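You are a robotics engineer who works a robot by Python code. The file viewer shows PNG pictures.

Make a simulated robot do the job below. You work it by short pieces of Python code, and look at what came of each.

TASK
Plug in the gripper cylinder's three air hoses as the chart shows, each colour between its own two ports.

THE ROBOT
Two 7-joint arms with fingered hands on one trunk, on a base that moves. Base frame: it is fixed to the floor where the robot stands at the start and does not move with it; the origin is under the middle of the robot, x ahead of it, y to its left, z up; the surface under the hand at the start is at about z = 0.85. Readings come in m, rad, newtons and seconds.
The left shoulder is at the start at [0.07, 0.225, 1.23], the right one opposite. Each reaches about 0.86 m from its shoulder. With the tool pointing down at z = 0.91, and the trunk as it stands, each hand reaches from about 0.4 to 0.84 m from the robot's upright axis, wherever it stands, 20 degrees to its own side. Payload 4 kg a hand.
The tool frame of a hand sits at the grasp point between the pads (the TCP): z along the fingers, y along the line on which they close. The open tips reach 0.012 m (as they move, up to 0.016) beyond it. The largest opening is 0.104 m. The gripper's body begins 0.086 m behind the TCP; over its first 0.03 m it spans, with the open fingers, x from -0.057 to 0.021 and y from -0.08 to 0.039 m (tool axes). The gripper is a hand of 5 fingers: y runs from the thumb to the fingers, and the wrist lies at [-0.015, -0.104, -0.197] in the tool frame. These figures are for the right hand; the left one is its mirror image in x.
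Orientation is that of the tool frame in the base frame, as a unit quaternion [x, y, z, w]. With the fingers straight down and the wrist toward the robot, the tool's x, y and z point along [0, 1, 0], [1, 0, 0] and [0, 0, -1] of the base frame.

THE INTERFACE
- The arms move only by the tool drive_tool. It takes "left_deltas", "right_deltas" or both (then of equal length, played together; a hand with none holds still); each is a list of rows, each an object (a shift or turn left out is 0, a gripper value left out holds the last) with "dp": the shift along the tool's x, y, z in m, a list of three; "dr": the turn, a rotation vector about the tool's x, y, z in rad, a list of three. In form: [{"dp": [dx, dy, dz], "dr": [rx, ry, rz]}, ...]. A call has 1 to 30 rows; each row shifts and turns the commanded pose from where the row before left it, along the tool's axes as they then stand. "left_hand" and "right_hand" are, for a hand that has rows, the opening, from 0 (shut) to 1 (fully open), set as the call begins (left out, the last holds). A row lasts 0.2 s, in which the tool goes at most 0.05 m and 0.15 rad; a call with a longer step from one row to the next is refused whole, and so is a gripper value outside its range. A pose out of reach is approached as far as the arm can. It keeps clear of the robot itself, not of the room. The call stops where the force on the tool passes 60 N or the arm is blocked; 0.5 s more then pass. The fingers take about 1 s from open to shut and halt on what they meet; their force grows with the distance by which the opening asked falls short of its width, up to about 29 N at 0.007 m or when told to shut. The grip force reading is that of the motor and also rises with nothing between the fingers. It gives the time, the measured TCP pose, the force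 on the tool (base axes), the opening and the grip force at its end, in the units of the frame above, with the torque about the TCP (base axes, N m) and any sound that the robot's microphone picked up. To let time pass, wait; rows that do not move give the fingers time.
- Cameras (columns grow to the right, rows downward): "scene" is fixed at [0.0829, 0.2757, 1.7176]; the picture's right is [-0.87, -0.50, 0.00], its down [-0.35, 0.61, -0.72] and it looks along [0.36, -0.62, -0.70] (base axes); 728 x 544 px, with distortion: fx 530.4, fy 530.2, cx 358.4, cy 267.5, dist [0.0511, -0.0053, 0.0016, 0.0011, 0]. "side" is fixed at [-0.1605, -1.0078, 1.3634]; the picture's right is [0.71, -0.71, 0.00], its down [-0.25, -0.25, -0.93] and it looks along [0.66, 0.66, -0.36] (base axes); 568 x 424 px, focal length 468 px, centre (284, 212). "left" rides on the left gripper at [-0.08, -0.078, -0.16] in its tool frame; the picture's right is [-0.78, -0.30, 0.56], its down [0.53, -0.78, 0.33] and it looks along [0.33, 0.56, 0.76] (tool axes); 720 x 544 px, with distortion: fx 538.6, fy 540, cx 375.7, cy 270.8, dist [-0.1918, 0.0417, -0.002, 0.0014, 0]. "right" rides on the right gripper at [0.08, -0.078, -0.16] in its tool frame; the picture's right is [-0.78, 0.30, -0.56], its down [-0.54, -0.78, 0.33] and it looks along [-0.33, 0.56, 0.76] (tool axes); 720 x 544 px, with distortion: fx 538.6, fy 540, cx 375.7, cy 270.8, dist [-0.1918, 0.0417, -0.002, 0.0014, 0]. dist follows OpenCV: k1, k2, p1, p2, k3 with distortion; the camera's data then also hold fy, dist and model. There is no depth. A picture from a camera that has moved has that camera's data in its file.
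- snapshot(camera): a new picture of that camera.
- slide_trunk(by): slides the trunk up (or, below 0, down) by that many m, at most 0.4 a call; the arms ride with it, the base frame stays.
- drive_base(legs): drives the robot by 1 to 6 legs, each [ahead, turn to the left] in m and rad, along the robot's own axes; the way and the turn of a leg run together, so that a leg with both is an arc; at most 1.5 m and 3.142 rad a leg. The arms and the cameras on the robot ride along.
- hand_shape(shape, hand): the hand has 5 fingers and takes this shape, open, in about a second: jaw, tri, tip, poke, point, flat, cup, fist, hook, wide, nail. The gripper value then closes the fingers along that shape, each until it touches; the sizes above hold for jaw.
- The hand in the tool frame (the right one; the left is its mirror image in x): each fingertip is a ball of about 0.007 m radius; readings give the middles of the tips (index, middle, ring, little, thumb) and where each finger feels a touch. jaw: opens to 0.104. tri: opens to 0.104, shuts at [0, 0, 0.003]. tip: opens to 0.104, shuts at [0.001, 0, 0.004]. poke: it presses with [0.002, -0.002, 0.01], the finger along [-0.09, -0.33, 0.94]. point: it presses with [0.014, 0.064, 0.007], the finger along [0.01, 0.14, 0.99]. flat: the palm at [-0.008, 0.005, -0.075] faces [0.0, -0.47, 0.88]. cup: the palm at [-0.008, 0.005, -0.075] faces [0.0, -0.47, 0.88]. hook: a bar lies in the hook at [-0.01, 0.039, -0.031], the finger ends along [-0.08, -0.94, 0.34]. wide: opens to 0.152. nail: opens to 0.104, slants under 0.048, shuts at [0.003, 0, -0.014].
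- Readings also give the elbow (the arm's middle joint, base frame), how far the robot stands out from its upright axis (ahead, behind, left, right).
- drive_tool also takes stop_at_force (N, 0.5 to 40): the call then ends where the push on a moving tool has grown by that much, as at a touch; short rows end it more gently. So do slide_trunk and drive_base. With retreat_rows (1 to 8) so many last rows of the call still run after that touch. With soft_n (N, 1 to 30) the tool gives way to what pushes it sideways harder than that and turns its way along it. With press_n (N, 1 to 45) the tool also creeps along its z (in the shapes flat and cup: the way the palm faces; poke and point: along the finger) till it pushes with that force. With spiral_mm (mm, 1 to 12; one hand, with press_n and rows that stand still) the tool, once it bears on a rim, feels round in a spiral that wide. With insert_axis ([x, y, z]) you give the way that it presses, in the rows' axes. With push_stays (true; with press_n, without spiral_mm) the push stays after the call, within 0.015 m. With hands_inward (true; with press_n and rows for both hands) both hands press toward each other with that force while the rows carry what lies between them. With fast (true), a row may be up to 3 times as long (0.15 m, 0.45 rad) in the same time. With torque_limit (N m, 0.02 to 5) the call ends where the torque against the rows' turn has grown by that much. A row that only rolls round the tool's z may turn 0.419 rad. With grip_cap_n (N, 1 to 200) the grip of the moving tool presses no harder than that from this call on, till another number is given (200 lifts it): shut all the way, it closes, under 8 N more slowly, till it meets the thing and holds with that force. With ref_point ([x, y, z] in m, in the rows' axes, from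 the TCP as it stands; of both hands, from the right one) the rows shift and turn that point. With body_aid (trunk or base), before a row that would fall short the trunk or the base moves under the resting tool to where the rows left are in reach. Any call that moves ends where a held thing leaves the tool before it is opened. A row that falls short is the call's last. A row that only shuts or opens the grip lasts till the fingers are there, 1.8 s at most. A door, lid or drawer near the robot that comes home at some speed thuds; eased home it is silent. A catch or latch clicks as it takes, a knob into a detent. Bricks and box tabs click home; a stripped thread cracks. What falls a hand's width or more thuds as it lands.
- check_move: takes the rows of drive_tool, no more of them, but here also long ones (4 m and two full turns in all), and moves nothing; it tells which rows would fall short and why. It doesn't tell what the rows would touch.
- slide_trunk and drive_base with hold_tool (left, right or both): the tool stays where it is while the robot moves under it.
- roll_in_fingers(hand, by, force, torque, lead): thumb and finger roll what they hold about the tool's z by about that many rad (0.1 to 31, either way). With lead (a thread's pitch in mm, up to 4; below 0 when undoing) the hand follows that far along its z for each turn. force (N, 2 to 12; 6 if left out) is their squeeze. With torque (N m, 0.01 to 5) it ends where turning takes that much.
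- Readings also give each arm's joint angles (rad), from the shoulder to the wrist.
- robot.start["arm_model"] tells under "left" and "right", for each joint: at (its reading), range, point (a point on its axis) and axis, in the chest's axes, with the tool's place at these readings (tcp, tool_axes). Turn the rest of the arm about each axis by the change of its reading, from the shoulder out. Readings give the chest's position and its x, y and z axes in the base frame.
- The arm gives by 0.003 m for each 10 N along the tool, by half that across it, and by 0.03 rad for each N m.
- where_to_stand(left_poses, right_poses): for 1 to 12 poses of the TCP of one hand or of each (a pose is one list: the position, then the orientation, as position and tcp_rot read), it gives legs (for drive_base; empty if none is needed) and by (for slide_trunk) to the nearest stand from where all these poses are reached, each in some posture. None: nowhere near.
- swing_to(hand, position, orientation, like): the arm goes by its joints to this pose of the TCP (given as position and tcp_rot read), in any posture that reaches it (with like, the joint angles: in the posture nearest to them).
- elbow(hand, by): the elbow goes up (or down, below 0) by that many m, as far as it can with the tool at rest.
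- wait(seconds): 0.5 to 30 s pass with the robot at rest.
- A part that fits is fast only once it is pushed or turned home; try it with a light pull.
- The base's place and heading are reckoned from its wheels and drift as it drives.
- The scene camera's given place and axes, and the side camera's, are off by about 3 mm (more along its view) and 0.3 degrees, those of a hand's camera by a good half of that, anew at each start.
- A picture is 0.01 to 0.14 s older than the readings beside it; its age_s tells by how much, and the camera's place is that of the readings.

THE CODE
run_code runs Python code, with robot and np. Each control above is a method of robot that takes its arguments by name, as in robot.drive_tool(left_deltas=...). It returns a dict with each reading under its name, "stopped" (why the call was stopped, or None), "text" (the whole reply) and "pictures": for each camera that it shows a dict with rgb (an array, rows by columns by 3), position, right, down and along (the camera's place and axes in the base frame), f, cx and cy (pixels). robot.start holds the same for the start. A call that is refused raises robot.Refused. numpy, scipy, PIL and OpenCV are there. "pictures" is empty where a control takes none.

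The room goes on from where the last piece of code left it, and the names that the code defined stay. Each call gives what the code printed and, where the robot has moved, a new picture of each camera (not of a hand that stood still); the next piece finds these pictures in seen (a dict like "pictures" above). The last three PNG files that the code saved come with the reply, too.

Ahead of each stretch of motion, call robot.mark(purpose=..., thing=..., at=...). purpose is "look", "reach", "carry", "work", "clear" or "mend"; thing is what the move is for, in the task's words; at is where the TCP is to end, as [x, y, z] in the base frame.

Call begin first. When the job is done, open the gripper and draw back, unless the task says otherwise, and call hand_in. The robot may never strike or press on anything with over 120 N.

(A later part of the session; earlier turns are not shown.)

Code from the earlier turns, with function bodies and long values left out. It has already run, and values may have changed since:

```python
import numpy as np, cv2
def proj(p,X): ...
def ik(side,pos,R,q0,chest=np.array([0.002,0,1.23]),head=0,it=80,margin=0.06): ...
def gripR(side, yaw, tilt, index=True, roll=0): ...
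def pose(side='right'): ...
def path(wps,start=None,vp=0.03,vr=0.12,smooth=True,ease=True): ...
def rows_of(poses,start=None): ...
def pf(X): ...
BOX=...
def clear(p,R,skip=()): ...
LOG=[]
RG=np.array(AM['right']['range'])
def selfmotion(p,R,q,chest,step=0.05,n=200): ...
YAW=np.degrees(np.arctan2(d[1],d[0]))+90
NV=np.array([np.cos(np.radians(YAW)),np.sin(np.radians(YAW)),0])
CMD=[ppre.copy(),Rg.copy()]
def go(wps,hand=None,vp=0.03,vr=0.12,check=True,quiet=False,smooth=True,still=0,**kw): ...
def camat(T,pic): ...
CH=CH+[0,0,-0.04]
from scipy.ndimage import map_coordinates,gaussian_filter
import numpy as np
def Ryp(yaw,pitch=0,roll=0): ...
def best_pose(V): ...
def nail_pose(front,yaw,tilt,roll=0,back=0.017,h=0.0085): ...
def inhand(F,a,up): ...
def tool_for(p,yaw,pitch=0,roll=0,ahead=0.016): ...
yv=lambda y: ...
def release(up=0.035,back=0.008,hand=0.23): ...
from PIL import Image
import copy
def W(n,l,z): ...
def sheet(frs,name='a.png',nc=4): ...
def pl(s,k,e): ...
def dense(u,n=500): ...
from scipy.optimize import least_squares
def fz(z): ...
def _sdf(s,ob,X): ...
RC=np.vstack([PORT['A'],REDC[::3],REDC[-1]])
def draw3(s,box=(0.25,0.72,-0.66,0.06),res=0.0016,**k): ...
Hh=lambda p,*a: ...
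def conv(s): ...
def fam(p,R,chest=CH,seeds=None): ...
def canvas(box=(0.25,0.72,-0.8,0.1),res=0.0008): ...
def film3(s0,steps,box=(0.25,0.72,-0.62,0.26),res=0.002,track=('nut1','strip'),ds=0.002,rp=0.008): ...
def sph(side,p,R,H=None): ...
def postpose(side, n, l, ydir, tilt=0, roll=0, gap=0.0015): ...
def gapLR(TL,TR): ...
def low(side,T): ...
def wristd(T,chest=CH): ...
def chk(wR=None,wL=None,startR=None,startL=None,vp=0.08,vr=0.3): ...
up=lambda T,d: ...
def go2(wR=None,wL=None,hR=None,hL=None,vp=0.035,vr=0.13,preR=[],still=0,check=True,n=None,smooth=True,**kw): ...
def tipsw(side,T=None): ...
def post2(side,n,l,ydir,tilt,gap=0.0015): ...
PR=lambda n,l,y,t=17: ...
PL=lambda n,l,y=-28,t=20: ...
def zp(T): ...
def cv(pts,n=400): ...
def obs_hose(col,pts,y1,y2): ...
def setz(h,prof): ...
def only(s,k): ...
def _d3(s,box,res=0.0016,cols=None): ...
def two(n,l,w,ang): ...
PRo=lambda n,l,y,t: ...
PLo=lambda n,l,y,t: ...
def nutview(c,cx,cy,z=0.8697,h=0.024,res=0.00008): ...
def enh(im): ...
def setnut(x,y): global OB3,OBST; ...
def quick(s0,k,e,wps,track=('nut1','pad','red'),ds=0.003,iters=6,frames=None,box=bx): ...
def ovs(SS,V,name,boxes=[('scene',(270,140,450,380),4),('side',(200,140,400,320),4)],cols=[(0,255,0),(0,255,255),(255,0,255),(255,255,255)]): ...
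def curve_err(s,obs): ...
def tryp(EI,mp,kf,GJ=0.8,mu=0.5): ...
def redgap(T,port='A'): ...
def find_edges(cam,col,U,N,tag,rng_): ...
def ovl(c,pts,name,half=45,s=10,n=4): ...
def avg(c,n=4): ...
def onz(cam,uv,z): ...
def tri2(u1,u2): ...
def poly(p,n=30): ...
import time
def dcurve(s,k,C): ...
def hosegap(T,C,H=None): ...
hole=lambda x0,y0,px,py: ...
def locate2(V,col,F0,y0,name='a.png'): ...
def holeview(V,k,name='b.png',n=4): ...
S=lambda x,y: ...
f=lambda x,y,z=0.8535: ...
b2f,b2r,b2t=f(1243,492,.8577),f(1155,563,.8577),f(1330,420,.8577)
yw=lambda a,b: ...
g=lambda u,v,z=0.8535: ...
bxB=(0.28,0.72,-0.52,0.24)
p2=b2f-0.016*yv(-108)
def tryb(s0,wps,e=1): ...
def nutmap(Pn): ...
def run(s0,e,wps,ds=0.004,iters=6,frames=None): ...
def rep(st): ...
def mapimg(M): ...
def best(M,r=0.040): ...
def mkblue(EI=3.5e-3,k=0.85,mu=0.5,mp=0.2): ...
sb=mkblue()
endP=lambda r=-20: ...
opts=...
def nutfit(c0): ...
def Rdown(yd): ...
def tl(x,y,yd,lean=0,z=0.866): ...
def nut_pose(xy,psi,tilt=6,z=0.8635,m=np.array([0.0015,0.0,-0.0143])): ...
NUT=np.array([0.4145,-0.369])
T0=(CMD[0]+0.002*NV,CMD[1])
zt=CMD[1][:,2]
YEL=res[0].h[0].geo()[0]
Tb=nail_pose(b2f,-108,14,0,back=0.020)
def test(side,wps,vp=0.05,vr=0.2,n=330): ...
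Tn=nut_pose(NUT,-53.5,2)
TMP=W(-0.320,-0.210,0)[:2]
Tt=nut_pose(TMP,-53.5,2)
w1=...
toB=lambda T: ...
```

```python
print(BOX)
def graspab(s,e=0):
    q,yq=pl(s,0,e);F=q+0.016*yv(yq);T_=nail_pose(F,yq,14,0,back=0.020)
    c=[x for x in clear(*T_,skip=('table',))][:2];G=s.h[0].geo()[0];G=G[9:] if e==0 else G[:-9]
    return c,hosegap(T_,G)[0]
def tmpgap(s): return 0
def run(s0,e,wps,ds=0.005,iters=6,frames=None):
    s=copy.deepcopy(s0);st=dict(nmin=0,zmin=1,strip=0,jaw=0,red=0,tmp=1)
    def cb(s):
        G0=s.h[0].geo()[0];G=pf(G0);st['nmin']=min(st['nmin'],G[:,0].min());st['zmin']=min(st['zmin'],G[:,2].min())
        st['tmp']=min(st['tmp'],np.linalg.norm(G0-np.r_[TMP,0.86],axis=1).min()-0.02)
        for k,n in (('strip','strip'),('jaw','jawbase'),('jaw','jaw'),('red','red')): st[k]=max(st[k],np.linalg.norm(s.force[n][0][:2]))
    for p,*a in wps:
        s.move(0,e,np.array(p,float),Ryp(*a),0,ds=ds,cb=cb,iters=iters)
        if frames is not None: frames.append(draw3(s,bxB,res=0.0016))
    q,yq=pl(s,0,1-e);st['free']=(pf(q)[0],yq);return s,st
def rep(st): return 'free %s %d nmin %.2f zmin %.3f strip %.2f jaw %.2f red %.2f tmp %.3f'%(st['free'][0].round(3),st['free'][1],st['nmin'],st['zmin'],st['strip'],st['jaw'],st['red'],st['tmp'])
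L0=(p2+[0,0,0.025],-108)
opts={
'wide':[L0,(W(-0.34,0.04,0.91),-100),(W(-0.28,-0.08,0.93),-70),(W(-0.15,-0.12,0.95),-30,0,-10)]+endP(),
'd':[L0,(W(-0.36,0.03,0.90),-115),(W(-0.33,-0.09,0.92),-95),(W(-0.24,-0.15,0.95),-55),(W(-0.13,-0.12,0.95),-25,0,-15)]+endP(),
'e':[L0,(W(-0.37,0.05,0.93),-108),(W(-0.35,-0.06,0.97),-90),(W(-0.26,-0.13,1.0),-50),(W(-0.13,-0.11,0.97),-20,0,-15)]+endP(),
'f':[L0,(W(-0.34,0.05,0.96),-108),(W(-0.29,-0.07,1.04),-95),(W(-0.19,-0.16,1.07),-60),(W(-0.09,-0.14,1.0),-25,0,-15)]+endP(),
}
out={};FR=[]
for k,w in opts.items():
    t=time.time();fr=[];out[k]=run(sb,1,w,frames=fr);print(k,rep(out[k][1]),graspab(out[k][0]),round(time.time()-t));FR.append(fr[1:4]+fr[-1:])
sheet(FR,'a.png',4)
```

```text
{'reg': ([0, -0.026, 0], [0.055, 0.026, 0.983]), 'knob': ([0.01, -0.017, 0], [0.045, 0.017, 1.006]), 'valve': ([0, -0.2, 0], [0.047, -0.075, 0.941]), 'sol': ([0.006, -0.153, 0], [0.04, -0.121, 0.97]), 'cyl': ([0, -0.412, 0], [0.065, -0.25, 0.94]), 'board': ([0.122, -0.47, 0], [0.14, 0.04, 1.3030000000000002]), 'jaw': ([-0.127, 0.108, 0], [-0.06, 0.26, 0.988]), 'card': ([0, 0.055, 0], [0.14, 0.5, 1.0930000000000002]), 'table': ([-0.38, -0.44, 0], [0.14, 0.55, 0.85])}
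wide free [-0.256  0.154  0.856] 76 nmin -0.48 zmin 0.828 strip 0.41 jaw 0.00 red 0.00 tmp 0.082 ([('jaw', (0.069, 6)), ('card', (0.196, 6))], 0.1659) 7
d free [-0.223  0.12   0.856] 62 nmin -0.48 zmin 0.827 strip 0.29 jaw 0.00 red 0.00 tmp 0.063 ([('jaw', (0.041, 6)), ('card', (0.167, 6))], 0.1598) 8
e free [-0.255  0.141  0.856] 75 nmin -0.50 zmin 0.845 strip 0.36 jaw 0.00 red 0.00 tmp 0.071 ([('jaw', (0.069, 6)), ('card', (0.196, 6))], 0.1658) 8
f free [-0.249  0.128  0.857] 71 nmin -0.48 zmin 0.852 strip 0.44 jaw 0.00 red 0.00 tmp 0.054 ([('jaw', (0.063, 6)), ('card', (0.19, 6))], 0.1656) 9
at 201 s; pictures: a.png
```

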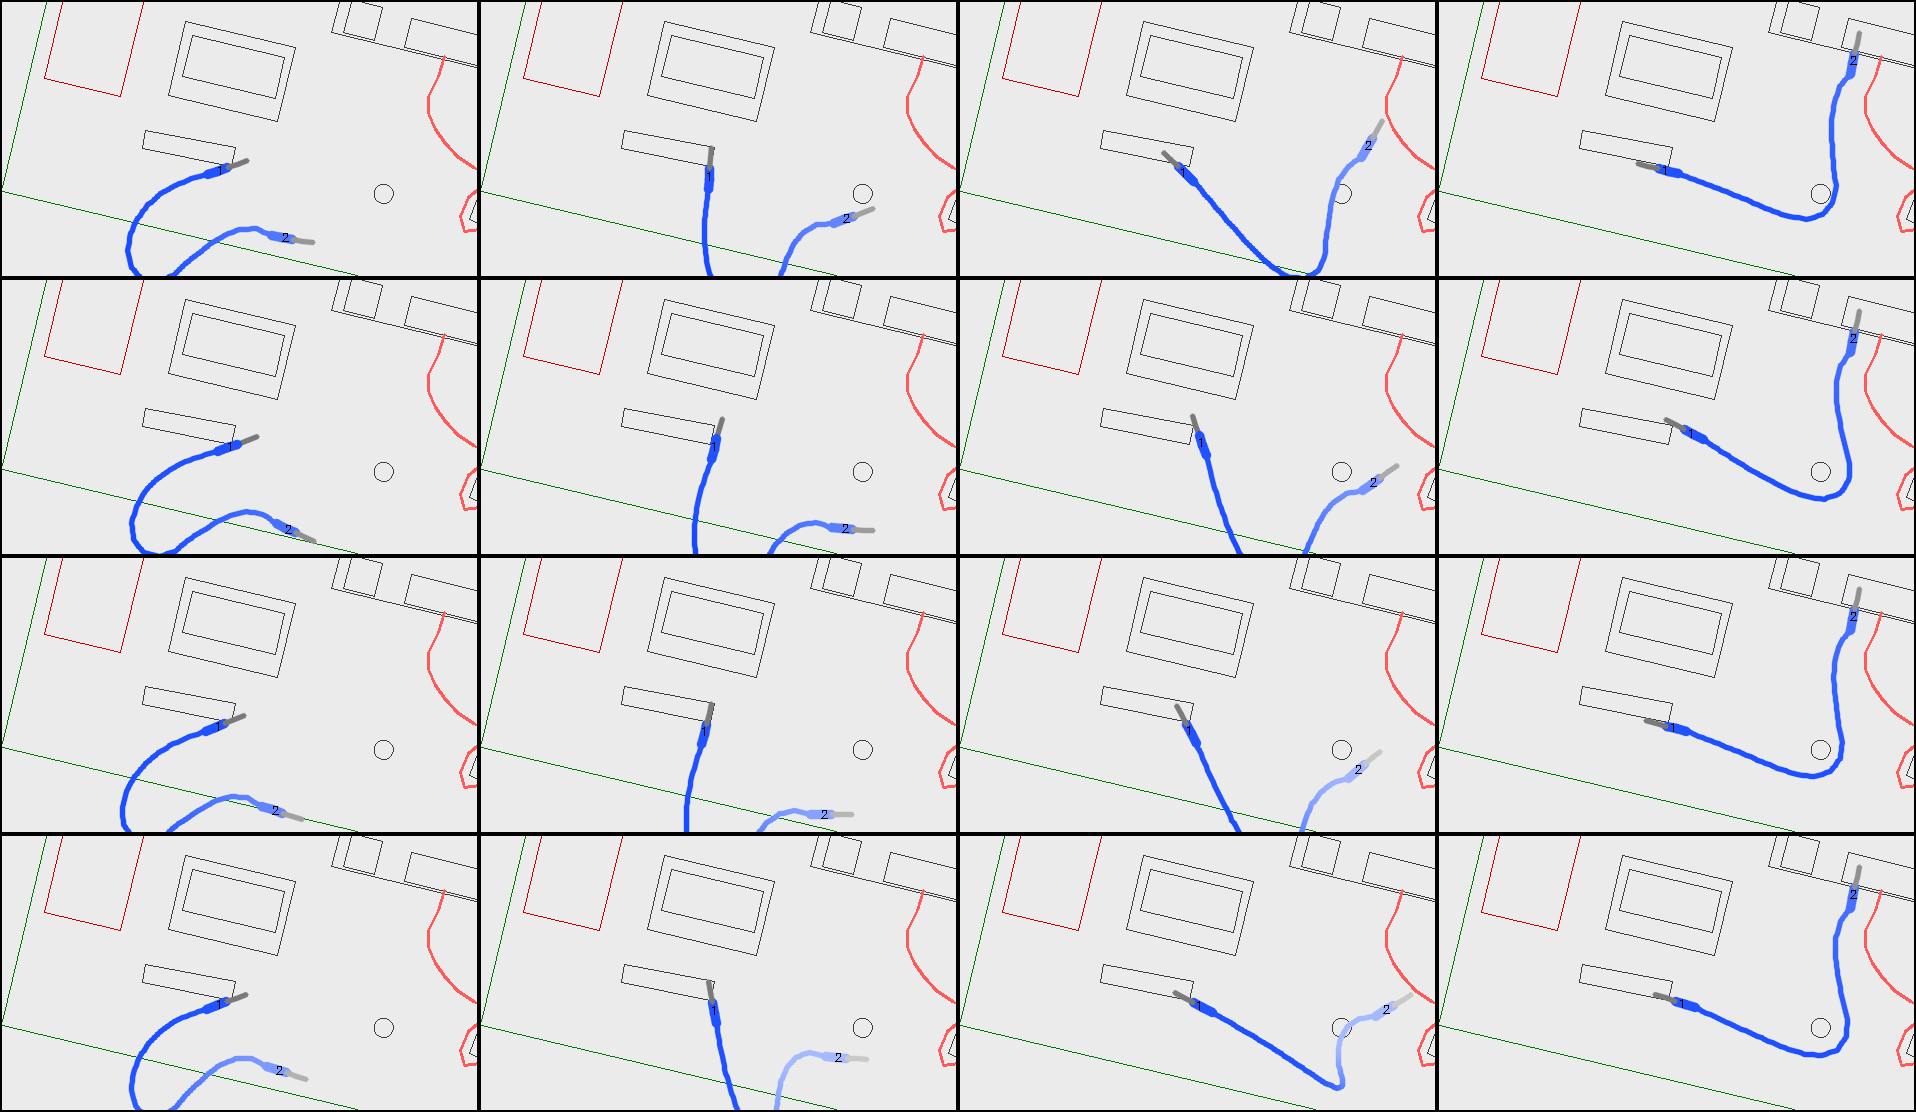

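```python
for (n_,l_,yq) in ((-0.09,-0.02,0),(-0.10,0.0,10),(-0.10,0.024,21),(-0.105,0.05,22),(-0.12,0.04,30),(-0.13,0.06,35),(-0.15,0.06,42),(-0.16,0.085,48),(-0.18,0.09,54),(-0.2,0.11,59)):
    F=W(n_,l_,0.8577)+0.016*yv(yq);print(n_,l_,yq,[clear(*nail_pose(F,yq,t_,r_,back=0.020),skip=('table',))[0] for t_,r_ in ((14,0),(24,0),(14,8))])
L0=(p2+[0,0,0.025],-108)
opts={
'g':[L0,(W(-0.315,0.06,0.90),-118),(W(-0.28,-0.06,0.92),-112),(W(-0.22,-0.16,0.97),-80),(W(-0.12,-0.15,1.0),-35,0,-10)]+endP(),
'h':[L0,(W(-0.315,0.08,0.95),-112),(W(-0.27,-0.03,1.03),-100),(W(-0.19,-0.13,1.06),-65),(W(-0.10,-0.13,1.02),-28,0,-15)]+endP(),
'i':[L0,(W(-0.31,0.09,0.97),-108),(W(-0.25,0.0,1.08),-90),(W(-0.16,-0.10,1.12),-50,0,-5),(W(-0.09,-0.12,1.03),-22,0,-15)]+endP(),
'j':[L0,(W(-0.315,0.05,0.90),-118),(W(-0.29,-0.08,0.91),-112),(W(-0.25,-0.16,0.93),-75),(W(-0.15,-0.13,0.95),-30,0,-10)]+endP(),
}
out={};FR=[]
for k,w in opts.items():
    t=time.time();fr=[];out[k]=run(sb,1,w,frames=fr,ds=0.004);print(k,rep(out[k][1]),graspab(out[k][0]),round(time.time()-t));FR.append(fr[1:4]+fr[-1:])
sheet(FR,'a.png',4)
```

```text
-0.09 -0.02 0 [('jaw', (0.026, 13)), ('jaw', (0.034, 13)), ('card', (0.041, 13))]
-0.1 0.0 10 [('jaw', (0.01, 13)), ('jaw', (0.021, 13)), ('jaw', (0.031, 13))]
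-0.1 0.024 21 [('jaw', (0.003, 13)), ('jaw', (0.012, 13)), ('jaw', (0.016, 13))]
-0.105 0.05 22 [('jaw', (0.003, 13)), ('jaw', (0.011, 13)), ('jaw', (0.012, 13))]
-0.12 0.04 30 [('jaw', (0.009, 13)), ('jaw', (0.026, 13)), ('jaw', (0.012, 13))]
-0.13 0.06 35 [('jaw', (0.02, 13)), ('jaw', (0.036, 0)), ('jaw', (0.016, 13))]
-0.15 0.06 42 [('jaw', (0.045, 13)), ('jaw', (0.051, 0)), ('jaw', (0.034, 13))]
-0.16 0.085 48 [('jaw', (0.034, 1)), ('jaw', (0.034, 1)), ('jaw', (0.034, 1))]
-0.18 0.09 54 [('jaw', (0.035, 5)), ('jaw', (0.036, 5)), ('jaw', (0.035, 5))]
-0.2 0.11 59 [('jaw', (0.027, 6)), ('jaw', (0.03, 6)), ('jaw', (0.026, 6))]
g free [-0.086  0.027  0.856] 14 nmin -0.38 zmin 0.853 strip 0.20 jaw 0.00 red 0.00 tmp 0.064 ([('jaw', (0.003, 13)), ('reg', (0.063, 6))], 0.0556) 8
h free [-0.12   0.041  0.856] 28 nmin -0.38 zmin 0.852 strip 0.18 jaw 0.00 red 0.00 tmp 0.036 ([('jaw', (0.007, 13)), ('reg', (0.084, 6))], 0.0773) 8
i free [-0.121  0.022  0.856] 29 nmin -0.38 zmin 0.848 strip 0.16 jaw 0.00 red 0.00 tmp 0.015 ([('jaw', (0.009, 13)), ('reg', (0.085, 6))], 0.061) 8
j free [-0.097  0.039  0.856] 19 nmin -0.38 zmin 0.853 strip 0.19 jaw 0.00 red 0.00 tmp 0.066 ([('jaw', (0.003, 13)), ('reg', (0.069, 6))], 0.0694) 8
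at 201 s; pictures: a.png
```

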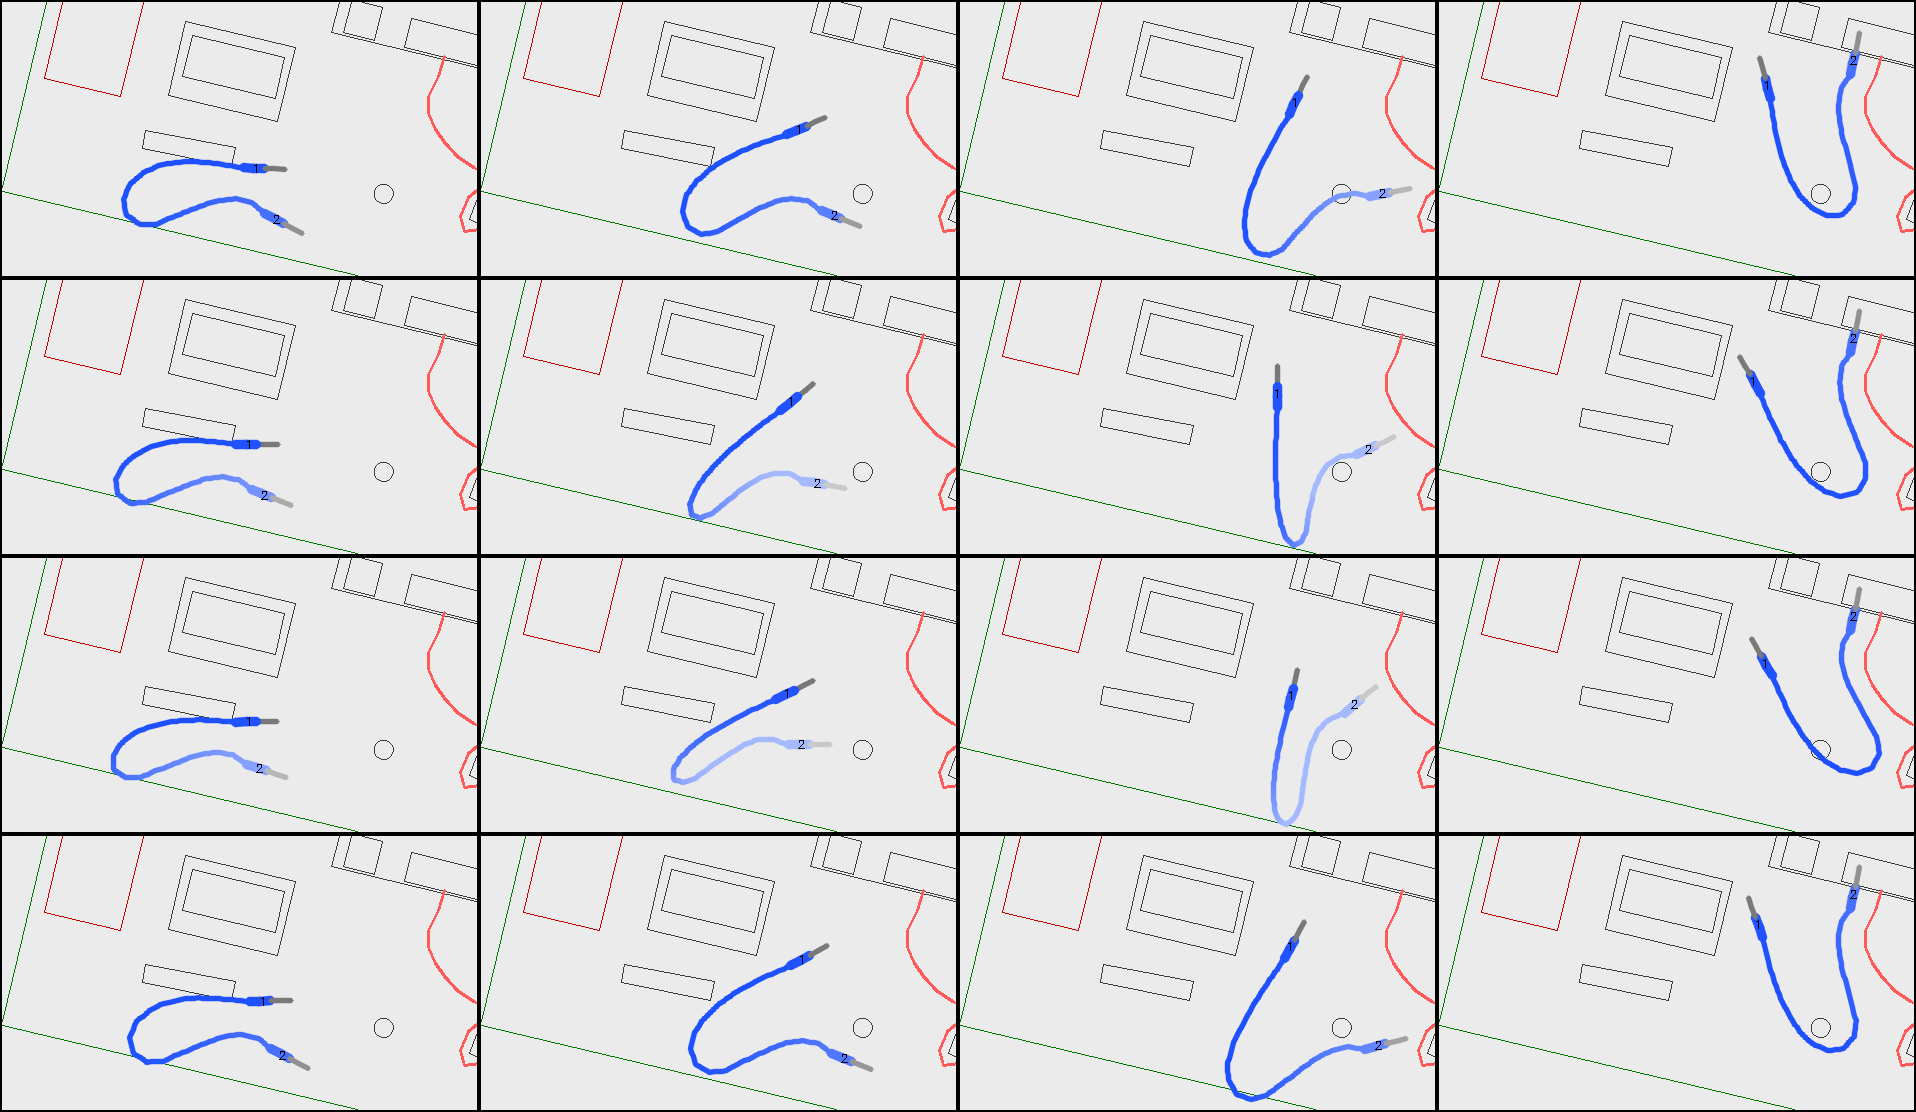

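```python
TMP=W(-0.325,-0.235,0)[:2]
opts={
'k':[L0,(W(-0.318,0.06,0.90),-118),(W(-0.315,-0.06,0.91),-112),(W(-0.31,-0.14,0.93),-70),(W(-0.20,-0.14,0.95),-28,0,-10)]+endP(),
'l':[L0,(W(-0.318,0.06,0.90),-118),(W(-0.31,-0.04,0.91),-108),(W(-0.29,-0.11,0.93),-60),(W(-0.18,-0.12,0.95),-22,0,-10)]+endP(),
'm':[L0,(W(-0.318,0.07,0.92),-116),(W(-0.31,-0.04,0.96),-108),(W(-0.29,-0.13,0.99),-65),(W(-0.17,-0.13,0.98),-25,0,-10)]+endP(),
'n':[L0,(W(-0.318,0.06,0.90),-118),(W(-0.33,-0.07,0.91),-112),(W(-0.33,-0.17,0.93),-70),(W(-0.21,-0.16,0.95),-25,0,-10)]+endP(),
}
MODS=[sb,mkblue(EI=2.5e-3,k=1.0),mkblue(EI=4.5e-3,k=0.75)]
out={};FR=[]
for k,w in opts.items():
    for i,m in enumerate(MODS):
        fr=[];out[k,i]=run(m,1,w,frames=fr,ds=0.004);print(k,i,rep(out[k,i][1]),graspab(out[k,i][0])[0][0])
        if i==0: FR.append(fr[2:5]+fr[-1:])
sheet(FR,'a.png',4)
```

```text
blue length 0.491 0.487
blue length 0.491 0.487
k 0 free [-0.136  0.057  0.856] 35 nmin -0.42 zmin 0.852 strip 0.20 jaw 0.00 red 0.00 tmp 0.075 ('jaw', (0.025, 13))
k 1 free [-0.142  0.044  0.856] 43 nmin -0.43 zmin 0.844 strip 0.10 jaw 0.00 red 0.00 tmp 0.058 ('jaw', (0.039, 13))
k 2 free [-0.139  0.066  0.856] 24 nmin -0.41 zmin 0.853 strip 0.32 jaw 0.20 red 0.00 tmp 0.078 ('jaw', (0.016, 13))
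l 0 free [-0.149  0.059  0.856] 37 nmin -0.42 zmin 0.852 strip 0.20 jaw 0.06 red 0.00 tmp 0.071 ('jaw', (0.038, 13))
l 1 free [-0.153  0.048  0.856] 47 nmin -0.43 zmin 0.842 strip 0.10 jaw 0.00 red 0.00 tmp 0.056 ('jaw', (0.054, 13))
l 2 free [-0.15   0.065  0.856] 26 nmin -0.42 zmin 0.853 strip 0.32 jaw 0.27 red 0.00 tmp 0.087 ('jaw', (0.027, 13))
m 0 free [-0.141  0.059  0.856] 36 nmin -0.42 zmin 0.853 strip 0.20 jaw 0.01 red 0.00 tmp 0.075 ('jaw', (0.03, 13))
m 1 free [-0.147  0.046  0.856] 45 nmin -0.43 zmin 0.852 strip 0.11 jaw 0.00 red 0.00 tmp 0.058 ('jaw', (0.046, 13))
m 2 free [-0.141  0.067  0.856] 24 nmin -0.41 zmin 0.853 strip 0.29 jaw 0.23 red 0.00 tmp 0.091 ('jaw', (0.017, 13))
n 0 free [-0.145  0.058  0.856] 38 nmin -0.43 zmin 0.851 strip 0.20 jaw 0.00 red 0.00 tmp 0.057 ('jaw', (0.036, 13))
n 1 free [-0.155  0.046  0.856] 47 nmin -0.44 zmin 0.841 strip 0.10 jaw 0.00 red 0.00 tmp 0.052 ('jaw', (0.056, 13))
n 2 free [-0.145  0.066  0.856] 25 nmin -0.42 zmin 0.853 strip 0.32 jaw 0.22 red 0.00 tmp 0.057 ('jaw', (0.022, 13))
at 201 s; pictures: a.png
```

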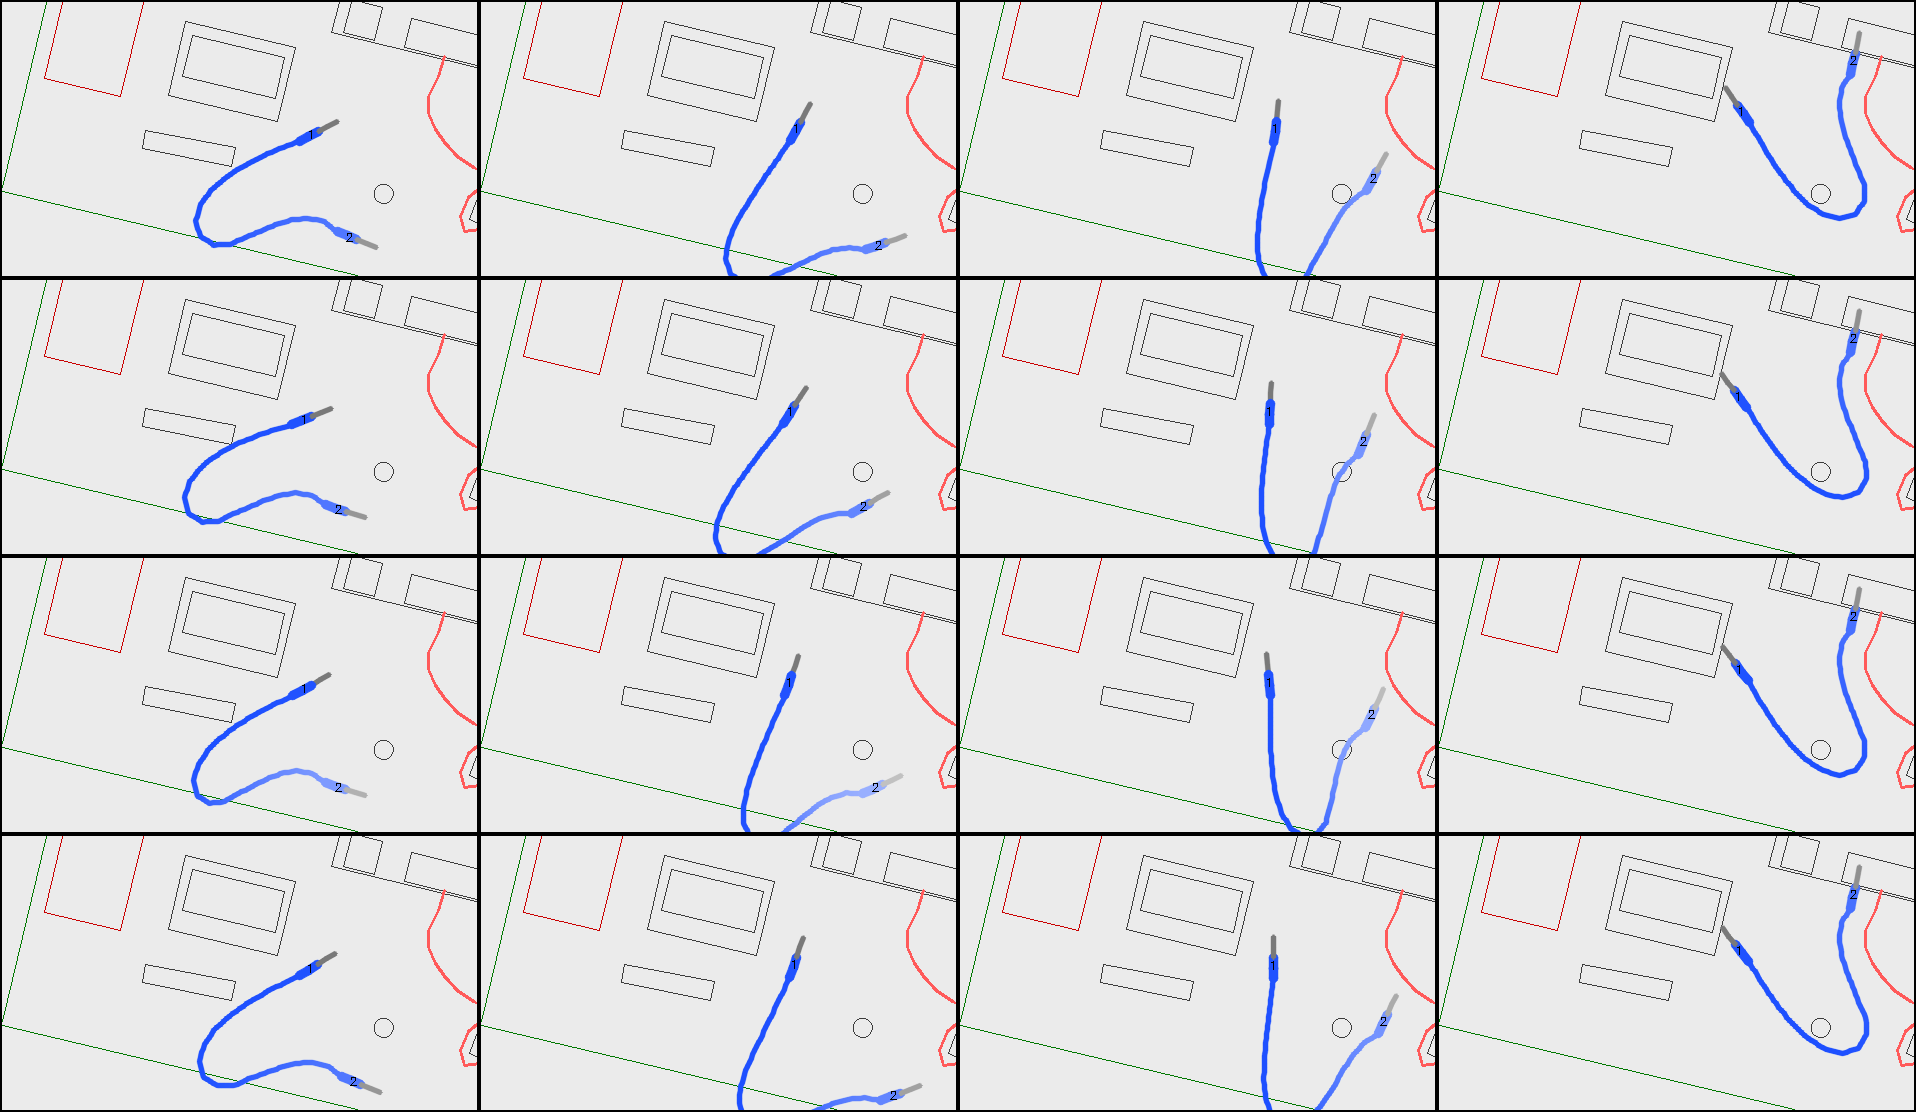

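```python
Tt=nut_pose(TMP,-53.5,2)
print(test('right',w1[1:]+[Tn,up(Tt,0.02),Tt,up(Tt,0.05)]+toB(Tb),n=500),hosegap(Tt,RC))
THING='yellow hose'
r=release();print(r['right_opening'],r['right_gripper_force'],r['stopped'])
if r['right_opening']>0.019:
    robot.mark(purpose='mend',thing='nut nudged by the yellow hose',at=[float(x) for x in w1[-1][0]])
    r=go(w1,hand=0.42,vp=0.03,vr=0.12)
```

```text
23 rows: right hand would fall short: row 12, 13 (row 12: joint 3, 6 at its end (1 is at the shoulder); short by 0.004 m and 0.0 rad; another posture of the arm reaches the last pose; with body_aid the robot looks for a place from which the rows are in reach) (0.0359, 2)
0.0245 0.0 None
stopped None t 205.2
  right_position [0.414, -0.3679, 0.8921]
  right_tcp_rot [0.893, -0.45, 0.013, 0.007]
  right_contact_force [0.1, -0.2, -0.7]
  right_torque [0.02, 0.0, 0.0]
  right_opening 0.0426
  right_gripper_force 0.0
  right_joint angles [1.897, 0.972, -2.096, 1.834, -1.379, 1.925, 0.175]
  right_elbow [0.2626, -0.4886, 1.1746]
  chest position [-0.0002, -0.0003, 1.1199]
  tips [0.0012, 0.0294, -0.0136] [0.0012, -0.0285, -0.015]
  > right joints allow a turn about the tool's z of: [3.142, -2.793]
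  cmd [ 0.4139 -0.3682  0.8912] read-cmd mm [0.1 0.3 0.9] rot [3.9 3.9 0.2]
at 205 s; pictures: scene, right, side
```

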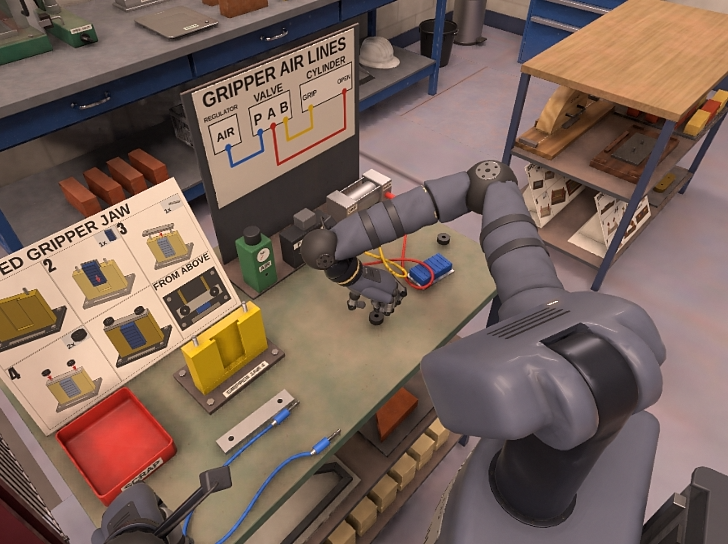

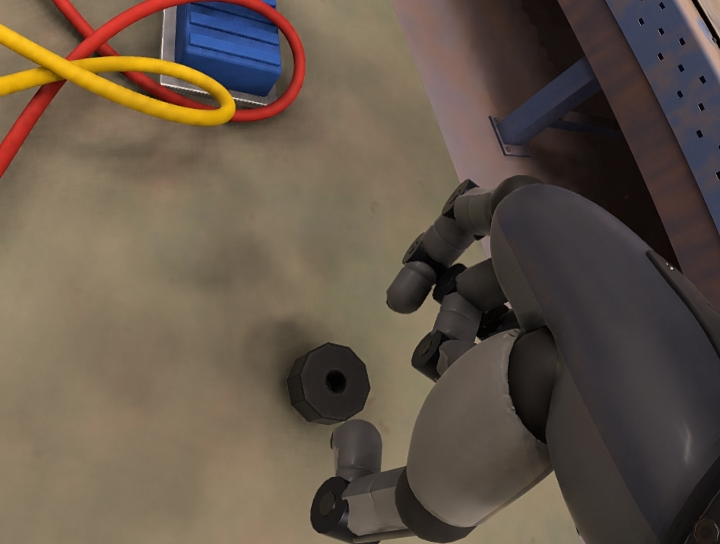

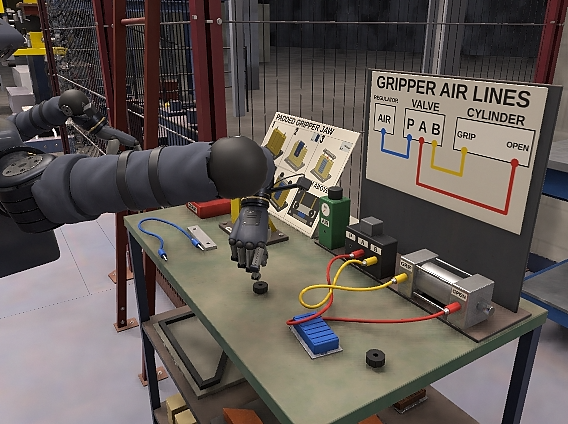

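```python
def handview(n=4):
    V={'right':robot.snapshot(camera='right')['pictures']['right']}
    V['right']['rgb']=np.mean([V['right']['rgb'].astype(float)]+[robot.snapshot(camera='right')['pictures']['right']['rgb'].astype(float) for _ in range(n-1)],0).round().astype(np.uint8);return V
V=handview();T=best_pose(V);print((T[0]-CMD[0])*1e3);CMD[:]=[(2*T[0]+CMD[0])/3,T[1]];c=camat(CMD,V['right'])
from scipy.spatial import ConvexHull
def nutfit2(c,x0,name='a.png',free=True,mask=None):
    lum=c['rgb'].astype(float).mean(2)
    def mdl(x):
        t=np.radians(x[2]+36*np.arange(10));ring=np.c_[x[0]+x[3]*np.cos(t),x[1]+x[3]*np.sin(t)]
        U=np.vstack([proj(c,np.c_[ring,np.full(10,z)]) for z in (x[4],x[4]-0.0135)]);return U,U[ConvexHull(U).vertices]
    x=np.array([x0[0],x0[1],x0[2],0.0158,0.869])
    for rg in (6,3,2):
        U,H=mdl(x);Q=[]
        for a,b in zip(H,np.roll(H,-1,0)):
            L=np.linalg.norm(b-a);nn=np.array([(b-a)[1],-(b-a)[0]])/L
            if nn@((a+b)/2-H.mean(0))<0: nn=-nn
            for t in np.arange(1.5,L-1.5,2.0):
                p=a+(b-a)*t/L;s=np.arange(-rg,rg+.01,0.125);q=p+s[:,None]*nn;v=gaussian_filter(map_coordinates(lum,[q[:,1],q[:,0]],order=1),4);g=np.gradient(v,0.125);j=g.argmax()
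                if g[j]>5 and 0<j<len(s)-1: Q.append(q[j])
        Q=np.array(Q)
        def f(x):
            H=mdl(x)[1];e=np.roll(H,-1,0)-H;nn=np.c_[e[:,1],-e[:,0]]/np.linalg.norm(e,axis=1)[:,None];nn*=np.sign(((H-H.mean(0))*nn).sum(1))[:,None]
            return np.r_[((Q[:,None]-H[None])*nn[None]).sum(2).max(1)/0.4,(x[4]-0.869)/0.0003]
        o=least_squares(f,x,loss='cauchy',x_scale=[1e-3,1e-3,3,1e-3,1e-3],jac=lambda x:np.array([(f(x+h)-f(x-h))/(2*h.sum()) for h in np.diag([1e-5,1e-5,.05,1e-5,1e-5])]).T);x=o.x
    U,H=mdl(x);m=U.mean(0).astype(int);x0_,y0_=m-60;g=cv2.resize(c['rgb'][y0_:y0_+120,x0_:x0_+120],None,fx=8,fy=8,interpolation=cv2.INTER_CUBIC);g=(255*(g/255.)**0.6).astype(np.uint8)
    for u in np.vstack([U,proj(c,[x[0],x[1],x[4]])]): cv2.circle(g,tuple(int(v) for v in np.round((u-[x0_,y0_]+.5)*8-.5)),3,(0,255,0),-1)
    for u in Q: cv2.circle(g,tuple(int(v) for v in np.round((u-[x0_,y0_]+.5)*8-.5)),1,(255,0,255),-1)
    Image.fromarray(g).save(name);print('nut',x.round(4),'vertex mod 36: %.1f'%(x[2]%36),'cost %.1f'%o.cost,len(Q));return x
xn=nutfit2(c,(0.4145,-0.369,18.5))
xn_=nutfit2(c,(0.4145,-0.369,0.5),'b.png')
```

```text
[ 0.5883 -0.4554  1.1979]
nut [ 0.4128 -0.3696 35.3565  0.0158  0.8689] vertex mod 36: 35.4 cost 20.5 115
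nut [ 0.4128 -0.3696 -0.3967  0.0159  0.8688] vertex mod 36: 35.6 cost 18.7 118
at 205 s; pictures: a.png, b.png
```

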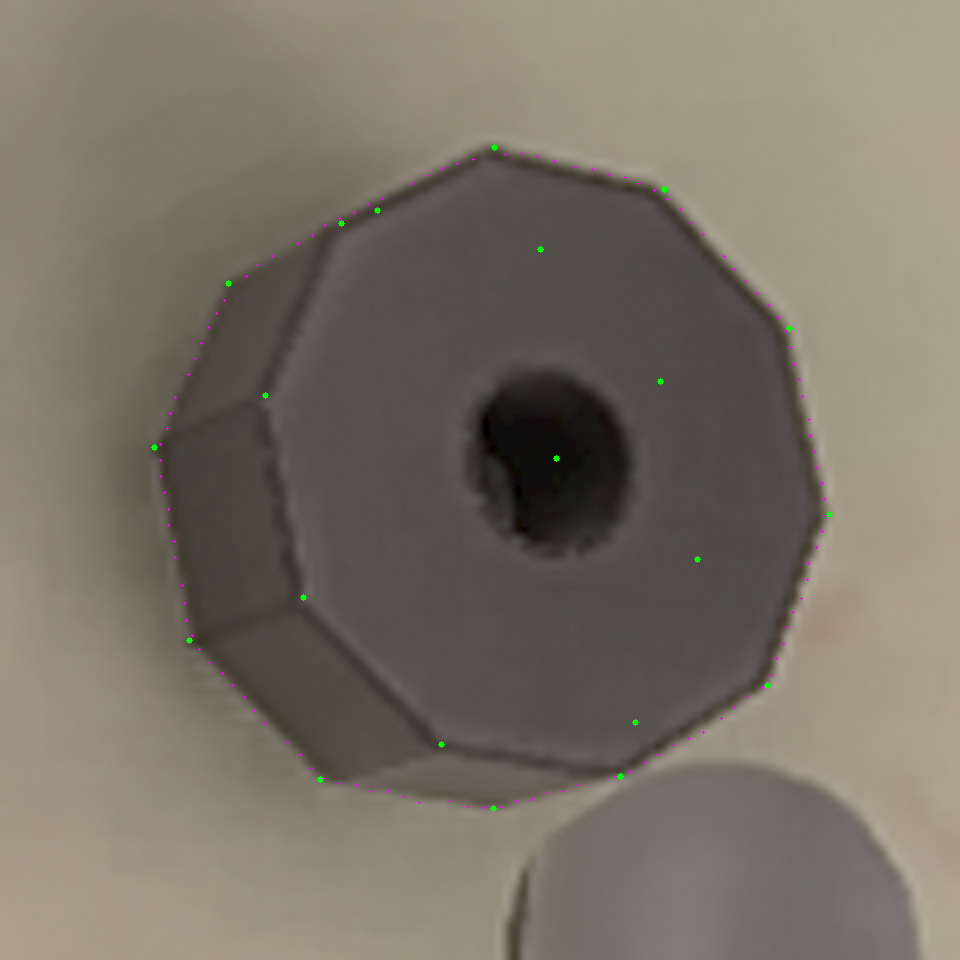

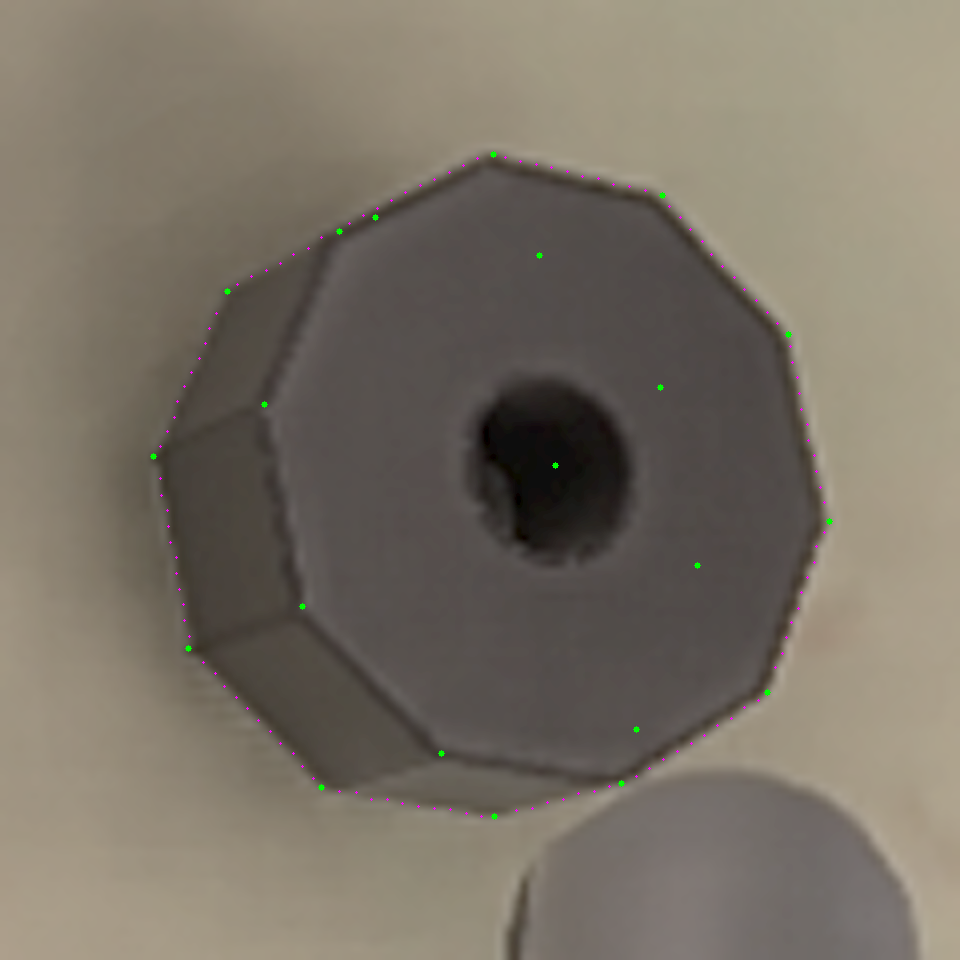

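```python
NUT=np.array([0.4128,-0.3696]);psi=-36.4
for tilt in (-4,2,8):
    for nl in ((-0.325,-0.235),(-0.32,-0.215)):
        Tn=nut_pose(NUT,psi,tilt);Tt=nut_pose(W(*nl,0)[:2],psi,tilt)
        print(tilt,nl,round(wristd(Tt),3),hosegap(Tt,RC),test('right',[Tn,up(Tn,0.02),up(Tt,0.02),Tt,up(Tt,0.05)]+toB(Tb),vp=0.035,vr=0.14,n=200))
fam(*nut_pose(W(-0.325,-0.235,0)[:2],psi,2))
```

```text
-4 (-0.325, -0.235) 0.34 (0.0444, 0) 24 rows: right hand would fall short: row 9, 10 (row 9: joint 3, 6 at its end (1 is at the shoulder); short by 0.016 m and 0.0 rad; another posture of the arm reaches the last pose; with body_aid the robot loo
-4 (-0.32, -0.215) 0.339 (0.0509, 0) 23 rows: right hand would fall short: row 9 (row 9: joint 3, 6 at its end (1 is at the shoulder); short by 0.015 m and 0.0 rad; another posture of the arm reaches the last pose; with body_aid the robot looks f
2 (-0.325, -0.235) 0.321 (0.0444, 0) 24 rows: right hand would fall short: row 9, 19, 20, 21, 22, 23, 24 (row 9: joint 6 at its end (1 is at the shoulder); short by 0.017 m and 0.0 rad; another posture of the arm reaches the last pose; with body_
2 (-0.32, -0.215) 0.321 (0.0509, 0) 23 rows: right hand would fall short: row 9 (row 9: joint 3, 6 at its end (1 is at the shoulder); short by 0.019 m and 0.0 rad; another posture of the arm reaches the last pose; with body_aid the robot looks f
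8 (-0.325, -0.235) 0.304 (0.0444, 0) 24 rows: right hand would fall short: row 10, 19, 20, 21, 22, 23, 24 (row 10: joint 6 at its end (1 is at the shoulder); short by 0.025 m and 0.035 rad; another posture of the arm reaches the last pose; with b
8 (-0.32, -0.215) 0.303 (0.051, 0) 23 rows: right hand would fall short: row 9 (row 9: joint 3, 6 at its end (1 is at the shoulder); short by 0.019 m and 0.0 rad; another posture of the arm reaches the last pose; with body_aid the robot looks f
    flip [ 2.31  1.59 -2.56  2.22 -1.95  1.99 -0.3 ] [ 0.09 -0.55  1.11] -> [-0.55  2.51 -0.31  2.22 -1.48  0.98 -0.16] [ 0.22 -0.42  1.33]
    norm [ 0.74 -0.37  1.01  2.22 -1.39 -1.59  0.65] [ 0.29 -0.12  0.89] -> [ 0.43 -0.11  0.7   2.22 -1.18 -2.    0.77] [ 0.22 -0.2   0.83]
    norm [ 2.26  1.59 -2.52  2.22  1.19 -1.99  2.84] [ 0.09 -0.55  1.11] -> [-0.57  2.55 -0.32  2.22  1.68 -0.93  2.98] [ 0.23 -0.41  1.34]
at 205 s; pictures: scene, side
```

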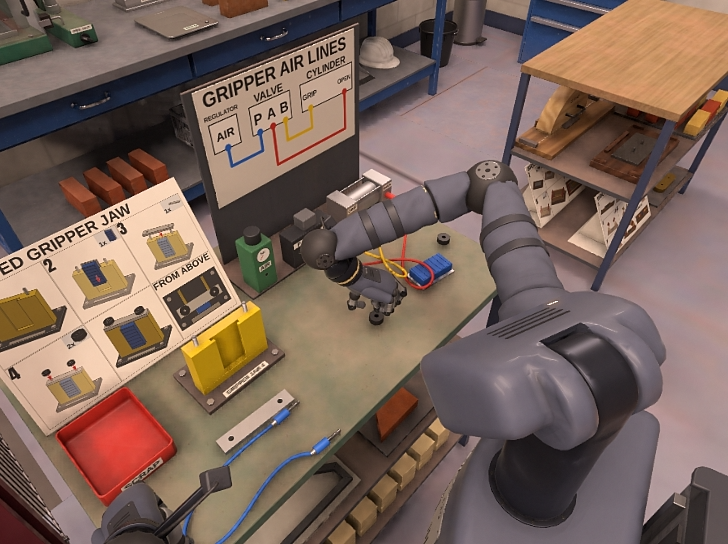

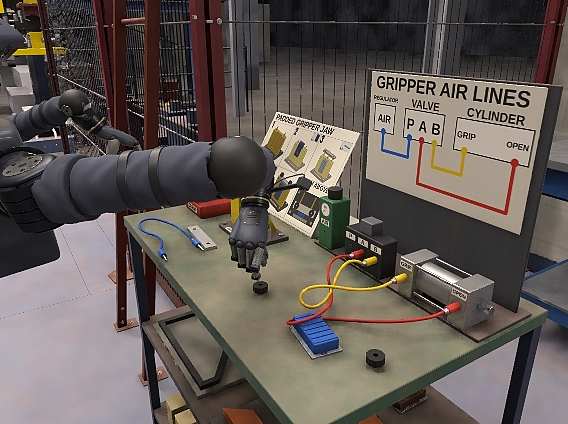

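```python
qnow=np.array(LOG[-1]['right_joint angles'])
def q6min(T,q0=qnow,chest=CH):
    r=ik('right',T[0],T[1],q0,chest=chest,margin=0.0,it=60)
    if r[1]>2e-3: return None
    sm=selfmotion(np.array(T[0]),T[1],r[0],chest,0.08,40)
    sm=[(q,e) for q,e in sm if q[0]>1.0 and q[2]>-2.45]
    if not sm: return None
    return round(min(q[5] for q,e in sm),2)
for nl in ((-0.32,-0.215),(-0.325,-0.26),(-0.31,-0.36)):
    for tilt in (0,10):
        print(nl,tilt,[(p_,q6min(nut_pose(W(*nl,0)[:2],p_,tilt)),q6min(up(nut_pose(W(*nl,0)[:2],p_,tilt),0.04))) for p_ in (35.6,-0.4,-36.4,-72.4,-108.4,-144)])
print('nut',[(p_,q6min(nut_pose(NUT,p_,2))) for p_ in (35.6,-0.4,-36.4,-72.4,-108.4)])
print('final',[(p_,q6min(nut_pose(W(-0.27,-0.075,0)[:2],p_,2))) for p_ in (35.6,-0.4,-36.4,-72.4,-108.4)])
```

```text
(-0.32, -0.215) 0 [(35.6, np.float64(1.25), None), (-0.4, np.float64(1.78), np.float64(1.85)), (-36.4, np.float64(1.94), None), (-72.4, np.float64(1.9), None), (-108.4, np.float64(1.83), np.float64(1.94)), (-144, np.float64(1.67), np.float64(1.76))]
(-0.32, -0.215) 10 [(35.6, np.float64(1.0), None), (-0.4, np.float64(1.63), None), (-36.4, np.float64(1.94), None), (-72.4, None, None), (-108.4, np.float64(1.82), None), (-144, np.float64(1.74), np.float64(1.85))]
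(-0.325, -0.26) 0 [(35.6, np.float64(1.09), np.float64(1.12)), (-0.4, np.float64(1.63), np.float64(1.69)), (-36.4, np.float64(1.93), None), (-72.4, np.float64(1.99), None), (-108.4, np.float64(1.92), None), (-144, np.float64(1.72), np.float64(1.81))]
(-0.325, -0.26) 10 [(35.6, np.float64(0.82), np.float64(0.85)), (-0.4, np.float64(1.47), np.float64(1.51)), (-36.4, np.float64(1.87), np.float64(1.95)), (-72.4, None, None), (-108.4, np.float64(1.92), None), (-144, np.float64(1.83), np.float64(1.92))]
(-0.31, -0.36) 0 [(35.6, np.float64(0.81), np.float64(0.86)), (-0.4, np.float64(1.35), np.float64(1.43)), (-36.4, np.float64(1.74), np.float64(1.83)), (-72.4, np.float64(1.94), None), (-108.4, np.float64(1.99), None), (-144, np.float64(1.88), np.float64(1.98))]
(-0.31, -0.36) 10 [(35.6, np.float64(0.57), np.float64(0.61)), (-0.4, np.float64(1.16), np.float64(1.2)), (-36.4, np.float64(1.64), np.float64(1.73)), (-72.4, np.float64(1.91), None), (-108.4, np.float64(1.98), None), (-144, np.float64(1.92), None)]
nut [(35.6, np.float64(1.5)), (-0.4, np.float64(1.66)), (-36.4, np.float64(1.67)), (-72.4, np.float64(1.66)), (-108.4, np.float64(1.6))]
final [(35.6, np.float64(1.58)), (-0.4, np.float64(1.65)), (-36.4, np.float64(1.65)), (-72.4, np.float64(1.64)), (-108.4, np.float64(1.54))]
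at 205 s; pictures: none, as the robot has not moved
```

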